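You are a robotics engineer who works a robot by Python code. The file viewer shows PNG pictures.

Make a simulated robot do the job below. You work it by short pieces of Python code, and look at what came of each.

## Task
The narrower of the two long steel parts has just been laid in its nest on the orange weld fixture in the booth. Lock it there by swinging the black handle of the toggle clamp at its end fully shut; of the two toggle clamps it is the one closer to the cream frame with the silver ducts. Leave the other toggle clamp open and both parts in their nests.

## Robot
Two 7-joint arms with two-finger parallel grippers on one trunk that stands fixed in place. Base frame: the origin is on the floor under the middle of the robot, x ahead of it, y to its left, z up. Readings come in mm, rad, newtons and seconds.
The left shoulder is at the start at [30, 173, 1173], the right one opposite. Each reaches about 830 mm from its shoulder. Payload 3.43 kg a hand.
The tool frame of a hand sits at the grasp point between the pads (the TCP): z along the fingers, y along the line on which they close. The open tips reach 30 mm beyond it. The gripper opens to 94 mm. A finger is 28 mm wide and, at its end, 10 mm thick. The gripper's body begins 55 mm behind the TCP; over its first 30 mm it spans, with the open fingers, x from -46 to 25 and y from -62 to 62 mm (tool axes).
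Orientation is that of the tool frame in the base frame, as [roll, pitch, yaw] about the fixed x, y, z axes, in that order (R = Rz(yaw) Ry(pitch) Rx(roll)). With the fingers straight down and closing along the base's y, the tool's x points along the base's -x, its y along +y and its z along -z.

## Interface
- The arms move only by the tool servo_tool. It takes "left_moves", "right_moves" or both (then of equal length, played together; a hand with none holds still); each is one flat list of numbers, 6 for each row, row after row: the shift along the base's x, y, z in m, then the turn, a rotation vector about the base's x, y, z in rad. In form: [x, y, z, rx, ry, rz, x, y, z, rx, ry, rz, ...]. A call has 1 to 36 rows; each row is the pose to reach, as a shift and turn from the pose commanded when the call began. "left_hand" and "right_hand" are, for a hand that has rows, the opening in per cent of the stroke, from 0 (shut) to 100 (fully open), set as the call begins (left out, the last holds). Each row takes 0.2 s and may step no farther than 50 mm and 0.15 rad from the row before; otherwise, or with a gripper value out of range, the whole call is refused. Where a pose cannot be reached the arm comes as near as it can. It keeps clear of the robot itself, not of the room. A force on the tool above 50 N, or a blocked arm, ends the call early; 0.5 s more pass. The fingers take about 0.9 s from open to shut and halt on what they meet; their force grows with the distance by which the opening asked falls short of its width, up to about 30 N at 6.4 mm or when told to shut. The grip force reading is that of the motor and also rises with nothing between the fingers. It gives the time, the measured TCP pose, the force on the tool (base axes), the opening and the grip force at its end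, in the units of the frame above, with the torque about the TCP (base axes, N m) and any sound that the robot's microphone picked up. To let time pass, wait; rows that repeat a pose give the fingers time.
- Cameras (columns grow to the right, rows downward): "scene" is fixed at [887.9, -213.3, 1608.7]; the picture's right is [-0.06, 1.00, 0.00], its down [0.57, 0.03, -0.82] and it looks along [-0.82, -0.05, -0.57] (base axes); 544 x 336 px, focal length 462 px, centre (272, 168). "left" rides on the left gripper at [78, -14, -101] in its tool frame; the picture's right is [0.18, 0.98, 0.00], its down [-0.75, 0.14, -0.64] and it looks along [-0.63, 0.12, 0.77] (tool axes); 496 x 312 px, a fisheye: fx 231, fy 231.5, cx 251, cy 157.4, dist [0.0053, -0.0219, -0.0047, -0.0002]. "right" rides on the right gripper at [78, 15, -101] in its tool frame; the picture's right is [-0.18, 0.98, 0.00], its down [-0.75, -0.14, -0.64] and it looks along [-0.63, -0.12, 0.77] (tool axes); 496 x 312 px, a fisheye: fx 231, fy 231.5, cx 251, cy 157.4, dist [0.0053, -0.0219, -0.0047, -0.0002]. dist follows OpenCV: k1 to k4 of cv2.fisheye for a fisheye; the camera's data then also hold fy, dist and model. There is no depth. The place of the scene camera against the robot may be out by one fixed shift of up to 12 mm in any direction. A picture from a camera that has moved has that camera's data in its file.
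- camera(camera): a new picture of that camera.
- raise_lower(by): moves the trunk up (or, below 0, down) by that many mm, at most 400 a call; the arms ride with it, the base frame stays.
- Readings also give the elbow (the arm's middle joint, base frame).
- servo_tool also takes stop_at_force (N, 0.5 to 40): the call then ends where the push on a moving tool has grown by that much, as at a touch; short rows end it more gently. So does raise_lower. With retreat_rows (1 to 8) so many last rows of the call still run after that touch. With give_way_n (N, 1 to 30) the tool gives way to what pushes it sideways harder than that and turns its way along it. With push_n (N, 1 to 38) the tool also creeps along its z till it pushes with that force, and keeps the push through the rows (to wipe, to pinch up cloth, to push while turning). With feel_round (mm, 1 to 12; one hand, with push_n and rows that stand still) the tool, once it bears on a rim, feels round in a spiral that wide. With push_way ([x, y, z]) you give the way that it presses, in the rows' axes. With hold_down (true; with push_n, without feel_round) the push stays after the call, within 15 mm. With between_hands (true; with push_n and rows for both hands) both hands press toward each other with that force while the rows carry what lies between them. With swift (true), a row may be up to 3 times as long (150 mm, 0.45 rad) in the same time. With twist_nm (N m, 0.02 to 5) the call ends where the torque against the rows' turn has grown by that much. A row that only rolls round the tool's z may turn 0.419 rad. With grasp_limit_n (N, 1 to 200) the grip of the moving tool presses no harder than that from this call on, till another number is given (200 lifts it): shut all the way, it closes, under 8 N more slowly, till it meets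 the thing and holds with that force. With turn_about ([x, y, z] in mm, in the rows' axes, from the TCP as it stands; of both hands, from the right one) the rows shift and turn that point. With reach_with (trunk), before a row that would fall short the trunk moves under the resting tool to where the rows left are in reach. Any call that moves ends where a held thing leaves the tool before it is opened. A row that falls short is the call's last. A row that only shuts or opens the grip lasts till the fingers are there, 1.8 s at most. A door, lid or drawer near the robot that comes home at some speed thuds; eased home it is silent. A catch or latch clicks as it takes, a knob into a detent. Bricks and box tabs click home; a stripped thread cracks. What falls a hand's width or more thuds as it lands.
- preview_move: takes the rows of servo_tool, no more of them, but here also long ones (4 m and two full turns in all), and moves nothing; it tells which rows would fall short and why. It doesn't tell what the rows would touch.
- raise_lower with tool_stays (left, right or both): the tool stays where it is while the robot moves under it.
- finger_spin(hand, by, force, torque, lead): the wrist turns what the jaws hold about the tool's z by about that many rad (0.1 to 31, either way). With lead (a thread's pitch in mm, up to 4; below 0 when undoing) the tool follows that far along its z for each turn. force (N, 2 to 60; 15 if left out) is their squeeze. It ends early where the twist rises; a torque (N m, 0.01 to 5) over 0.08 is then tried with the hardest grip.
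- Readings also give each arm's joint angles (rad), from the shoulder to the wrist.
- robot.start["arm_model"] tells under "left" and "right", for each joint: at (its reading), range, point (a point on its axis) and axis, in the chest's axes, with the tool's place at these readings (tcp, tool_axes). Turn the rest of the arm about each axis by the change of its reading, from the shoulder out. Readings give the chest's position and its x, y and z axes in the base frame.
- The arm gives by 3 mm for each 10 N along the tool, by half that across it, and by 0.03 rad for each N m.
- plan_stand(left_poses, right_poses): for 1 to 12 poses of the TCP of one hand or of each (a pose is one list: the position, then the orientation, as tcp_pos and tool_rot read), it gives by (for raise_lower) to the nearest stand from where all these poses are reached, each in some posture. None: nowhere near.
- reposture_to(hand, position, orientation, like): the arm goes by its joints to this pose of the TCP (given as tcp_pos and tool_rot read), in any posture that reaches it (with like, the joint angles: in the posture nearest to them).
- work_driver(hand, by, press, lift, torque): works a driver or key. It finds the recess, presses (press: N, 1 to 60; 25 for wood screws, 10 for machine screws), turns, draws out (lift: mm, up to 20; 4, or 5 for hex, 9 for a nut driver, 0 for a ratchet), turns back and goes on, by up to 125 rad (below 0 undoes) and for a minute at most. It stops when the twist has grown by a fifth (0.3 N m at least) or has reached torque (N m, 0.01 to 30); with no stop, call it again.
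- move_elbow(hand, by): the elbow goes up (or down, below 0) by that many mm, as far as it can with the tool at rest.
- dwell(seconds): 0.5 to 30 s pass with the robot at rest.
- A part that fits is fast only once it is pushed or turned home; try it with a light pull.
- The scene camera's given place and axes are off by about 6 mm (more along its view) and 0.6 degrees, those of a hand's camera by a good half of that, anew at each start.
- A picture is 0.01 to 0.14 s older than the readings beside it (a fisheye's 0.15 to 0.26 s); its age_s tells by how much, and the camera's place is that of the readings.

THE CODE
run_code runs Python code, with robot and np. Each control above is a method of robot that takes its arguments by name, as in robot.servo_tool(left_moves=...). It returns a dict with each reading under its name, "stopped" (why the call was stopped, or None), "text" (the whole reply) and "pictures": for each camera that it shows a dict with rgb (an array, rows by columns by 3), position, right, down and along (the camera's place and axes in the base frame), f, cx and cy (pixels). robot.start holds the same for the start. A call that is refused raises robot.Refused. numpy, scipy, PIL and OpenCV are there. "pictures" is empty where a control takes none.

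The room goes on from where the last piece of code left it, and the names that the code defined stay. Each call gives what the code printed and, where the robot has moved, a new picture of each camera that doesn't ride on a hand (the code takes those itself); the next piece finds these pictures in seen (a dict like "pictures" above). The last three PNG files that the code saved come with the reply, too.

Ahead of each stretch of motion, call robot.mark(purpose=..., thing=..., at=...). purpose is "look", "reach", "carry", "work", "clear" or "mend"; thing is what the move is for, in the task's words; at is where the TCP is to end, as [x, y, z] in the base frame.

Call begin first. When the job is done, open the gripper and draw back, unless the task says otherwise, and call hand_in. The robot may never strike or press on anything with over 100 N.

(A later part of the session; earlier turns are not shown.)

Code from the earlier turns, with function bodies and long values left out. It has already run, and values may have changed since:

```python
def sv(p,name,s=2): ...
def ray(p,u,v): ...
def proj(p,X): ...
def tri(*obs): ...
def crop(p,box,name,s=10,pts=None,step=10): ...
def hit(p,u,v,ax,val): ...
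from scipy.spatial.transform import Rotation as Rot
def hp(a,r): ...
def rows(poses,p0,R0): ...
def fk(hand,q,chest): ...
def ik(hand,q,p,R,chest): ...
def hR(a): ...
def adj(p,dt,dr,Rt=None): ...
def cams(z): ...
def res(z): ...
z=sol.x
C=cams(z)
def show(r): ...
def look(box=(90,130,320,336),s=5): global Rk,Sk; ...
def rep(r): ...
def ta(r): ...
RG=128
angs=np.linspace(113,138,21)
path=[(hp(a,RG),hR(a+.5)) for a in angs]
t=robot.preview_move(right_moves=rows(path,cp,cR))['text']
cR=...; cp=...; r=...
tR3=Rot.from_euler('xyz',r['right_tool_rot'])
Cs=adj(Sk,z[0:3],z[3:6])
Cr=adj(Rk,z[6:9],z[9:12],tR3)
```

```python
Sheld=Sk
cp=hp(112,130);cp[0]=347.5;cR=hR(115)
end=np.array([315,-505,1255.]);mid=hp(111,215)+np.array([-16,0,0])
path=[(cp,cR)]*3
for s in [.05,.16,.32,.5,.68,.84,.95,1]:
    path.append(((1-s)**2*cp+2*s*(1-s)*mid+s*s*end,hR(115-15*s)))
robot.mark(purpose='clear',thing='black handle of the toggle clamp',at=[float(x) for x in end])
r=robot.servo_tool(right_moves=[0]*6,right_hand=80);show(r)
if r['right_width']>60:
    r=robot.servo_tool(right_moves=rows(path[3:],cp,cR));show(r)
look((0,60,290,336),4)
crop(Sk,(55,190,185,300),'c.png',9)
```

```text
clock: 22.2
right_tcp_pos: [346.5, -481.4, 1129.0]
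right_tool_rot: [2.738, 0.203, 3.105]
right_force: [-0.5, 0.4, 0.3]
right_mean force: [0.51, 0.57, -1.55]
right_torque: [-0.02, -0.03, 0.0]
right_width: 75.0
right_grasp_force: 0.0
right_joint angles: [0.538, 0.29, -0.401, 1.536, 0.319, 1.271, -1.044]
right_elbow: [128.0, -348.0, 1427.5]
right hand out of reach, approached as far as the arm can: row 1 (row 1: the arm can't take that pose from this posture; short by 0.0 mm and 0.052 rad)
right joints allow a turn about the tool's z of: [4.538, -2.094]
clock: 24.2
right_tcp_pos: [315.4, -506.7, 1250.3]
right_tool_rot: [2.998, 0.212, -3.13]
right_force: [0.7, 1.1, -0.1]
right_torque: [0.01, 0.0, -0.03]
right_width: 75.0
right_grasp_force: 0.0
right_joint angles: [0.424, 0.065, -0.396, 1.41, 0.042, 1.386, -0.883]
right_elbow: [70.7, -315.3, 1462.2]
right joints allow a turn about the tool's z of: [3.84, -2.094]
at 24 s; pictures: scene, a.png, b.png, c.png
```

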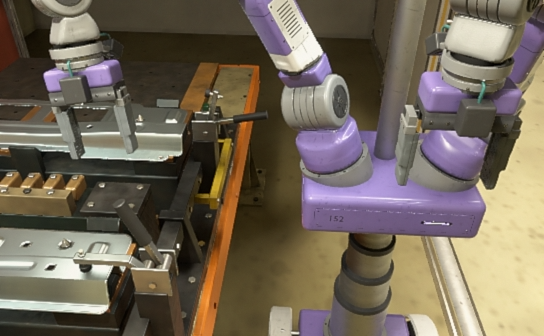

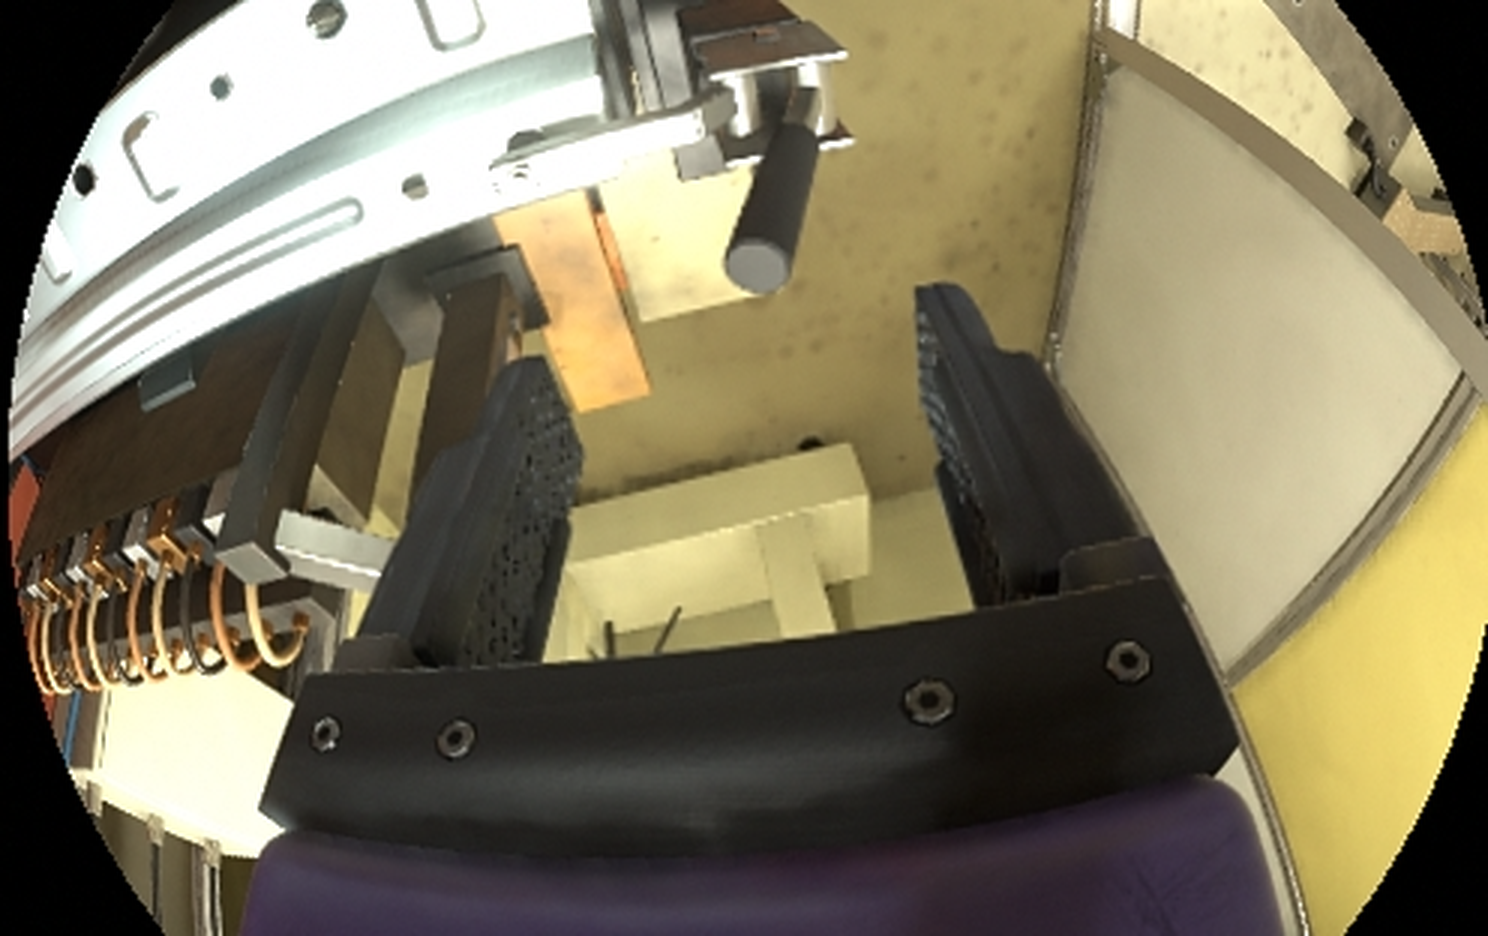

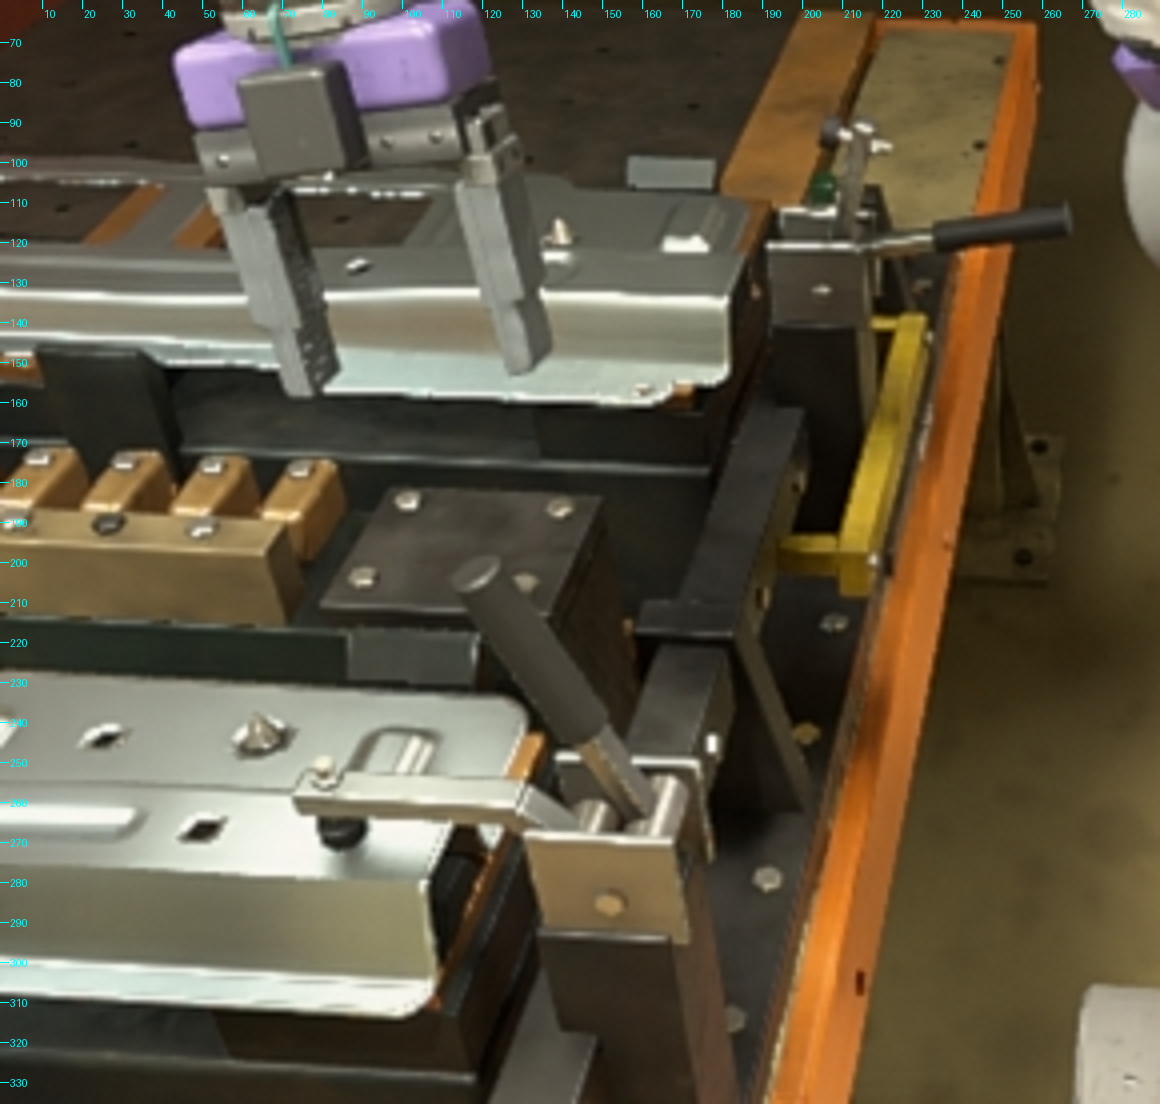

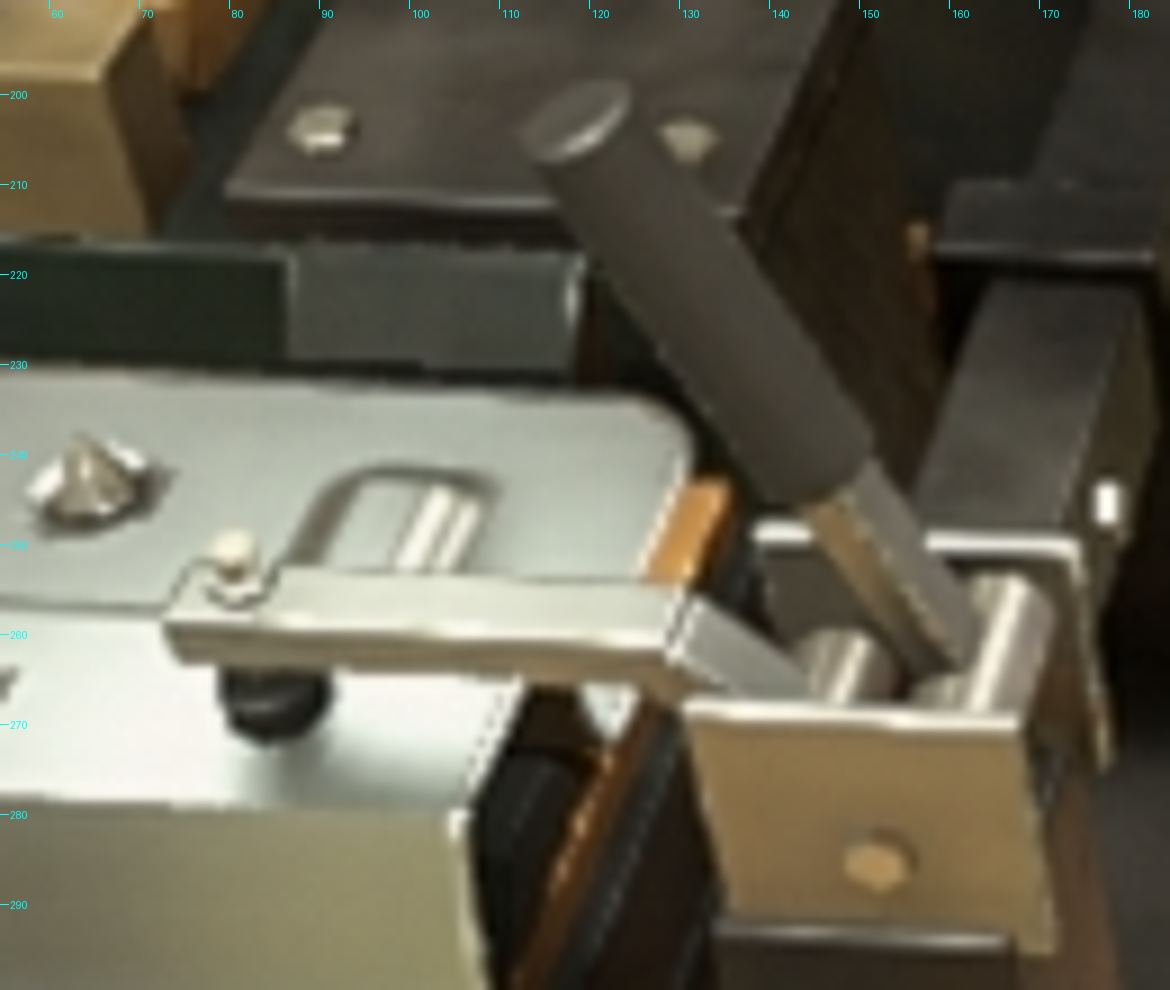

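Request:
hand_in()

```text
Handed in.
```

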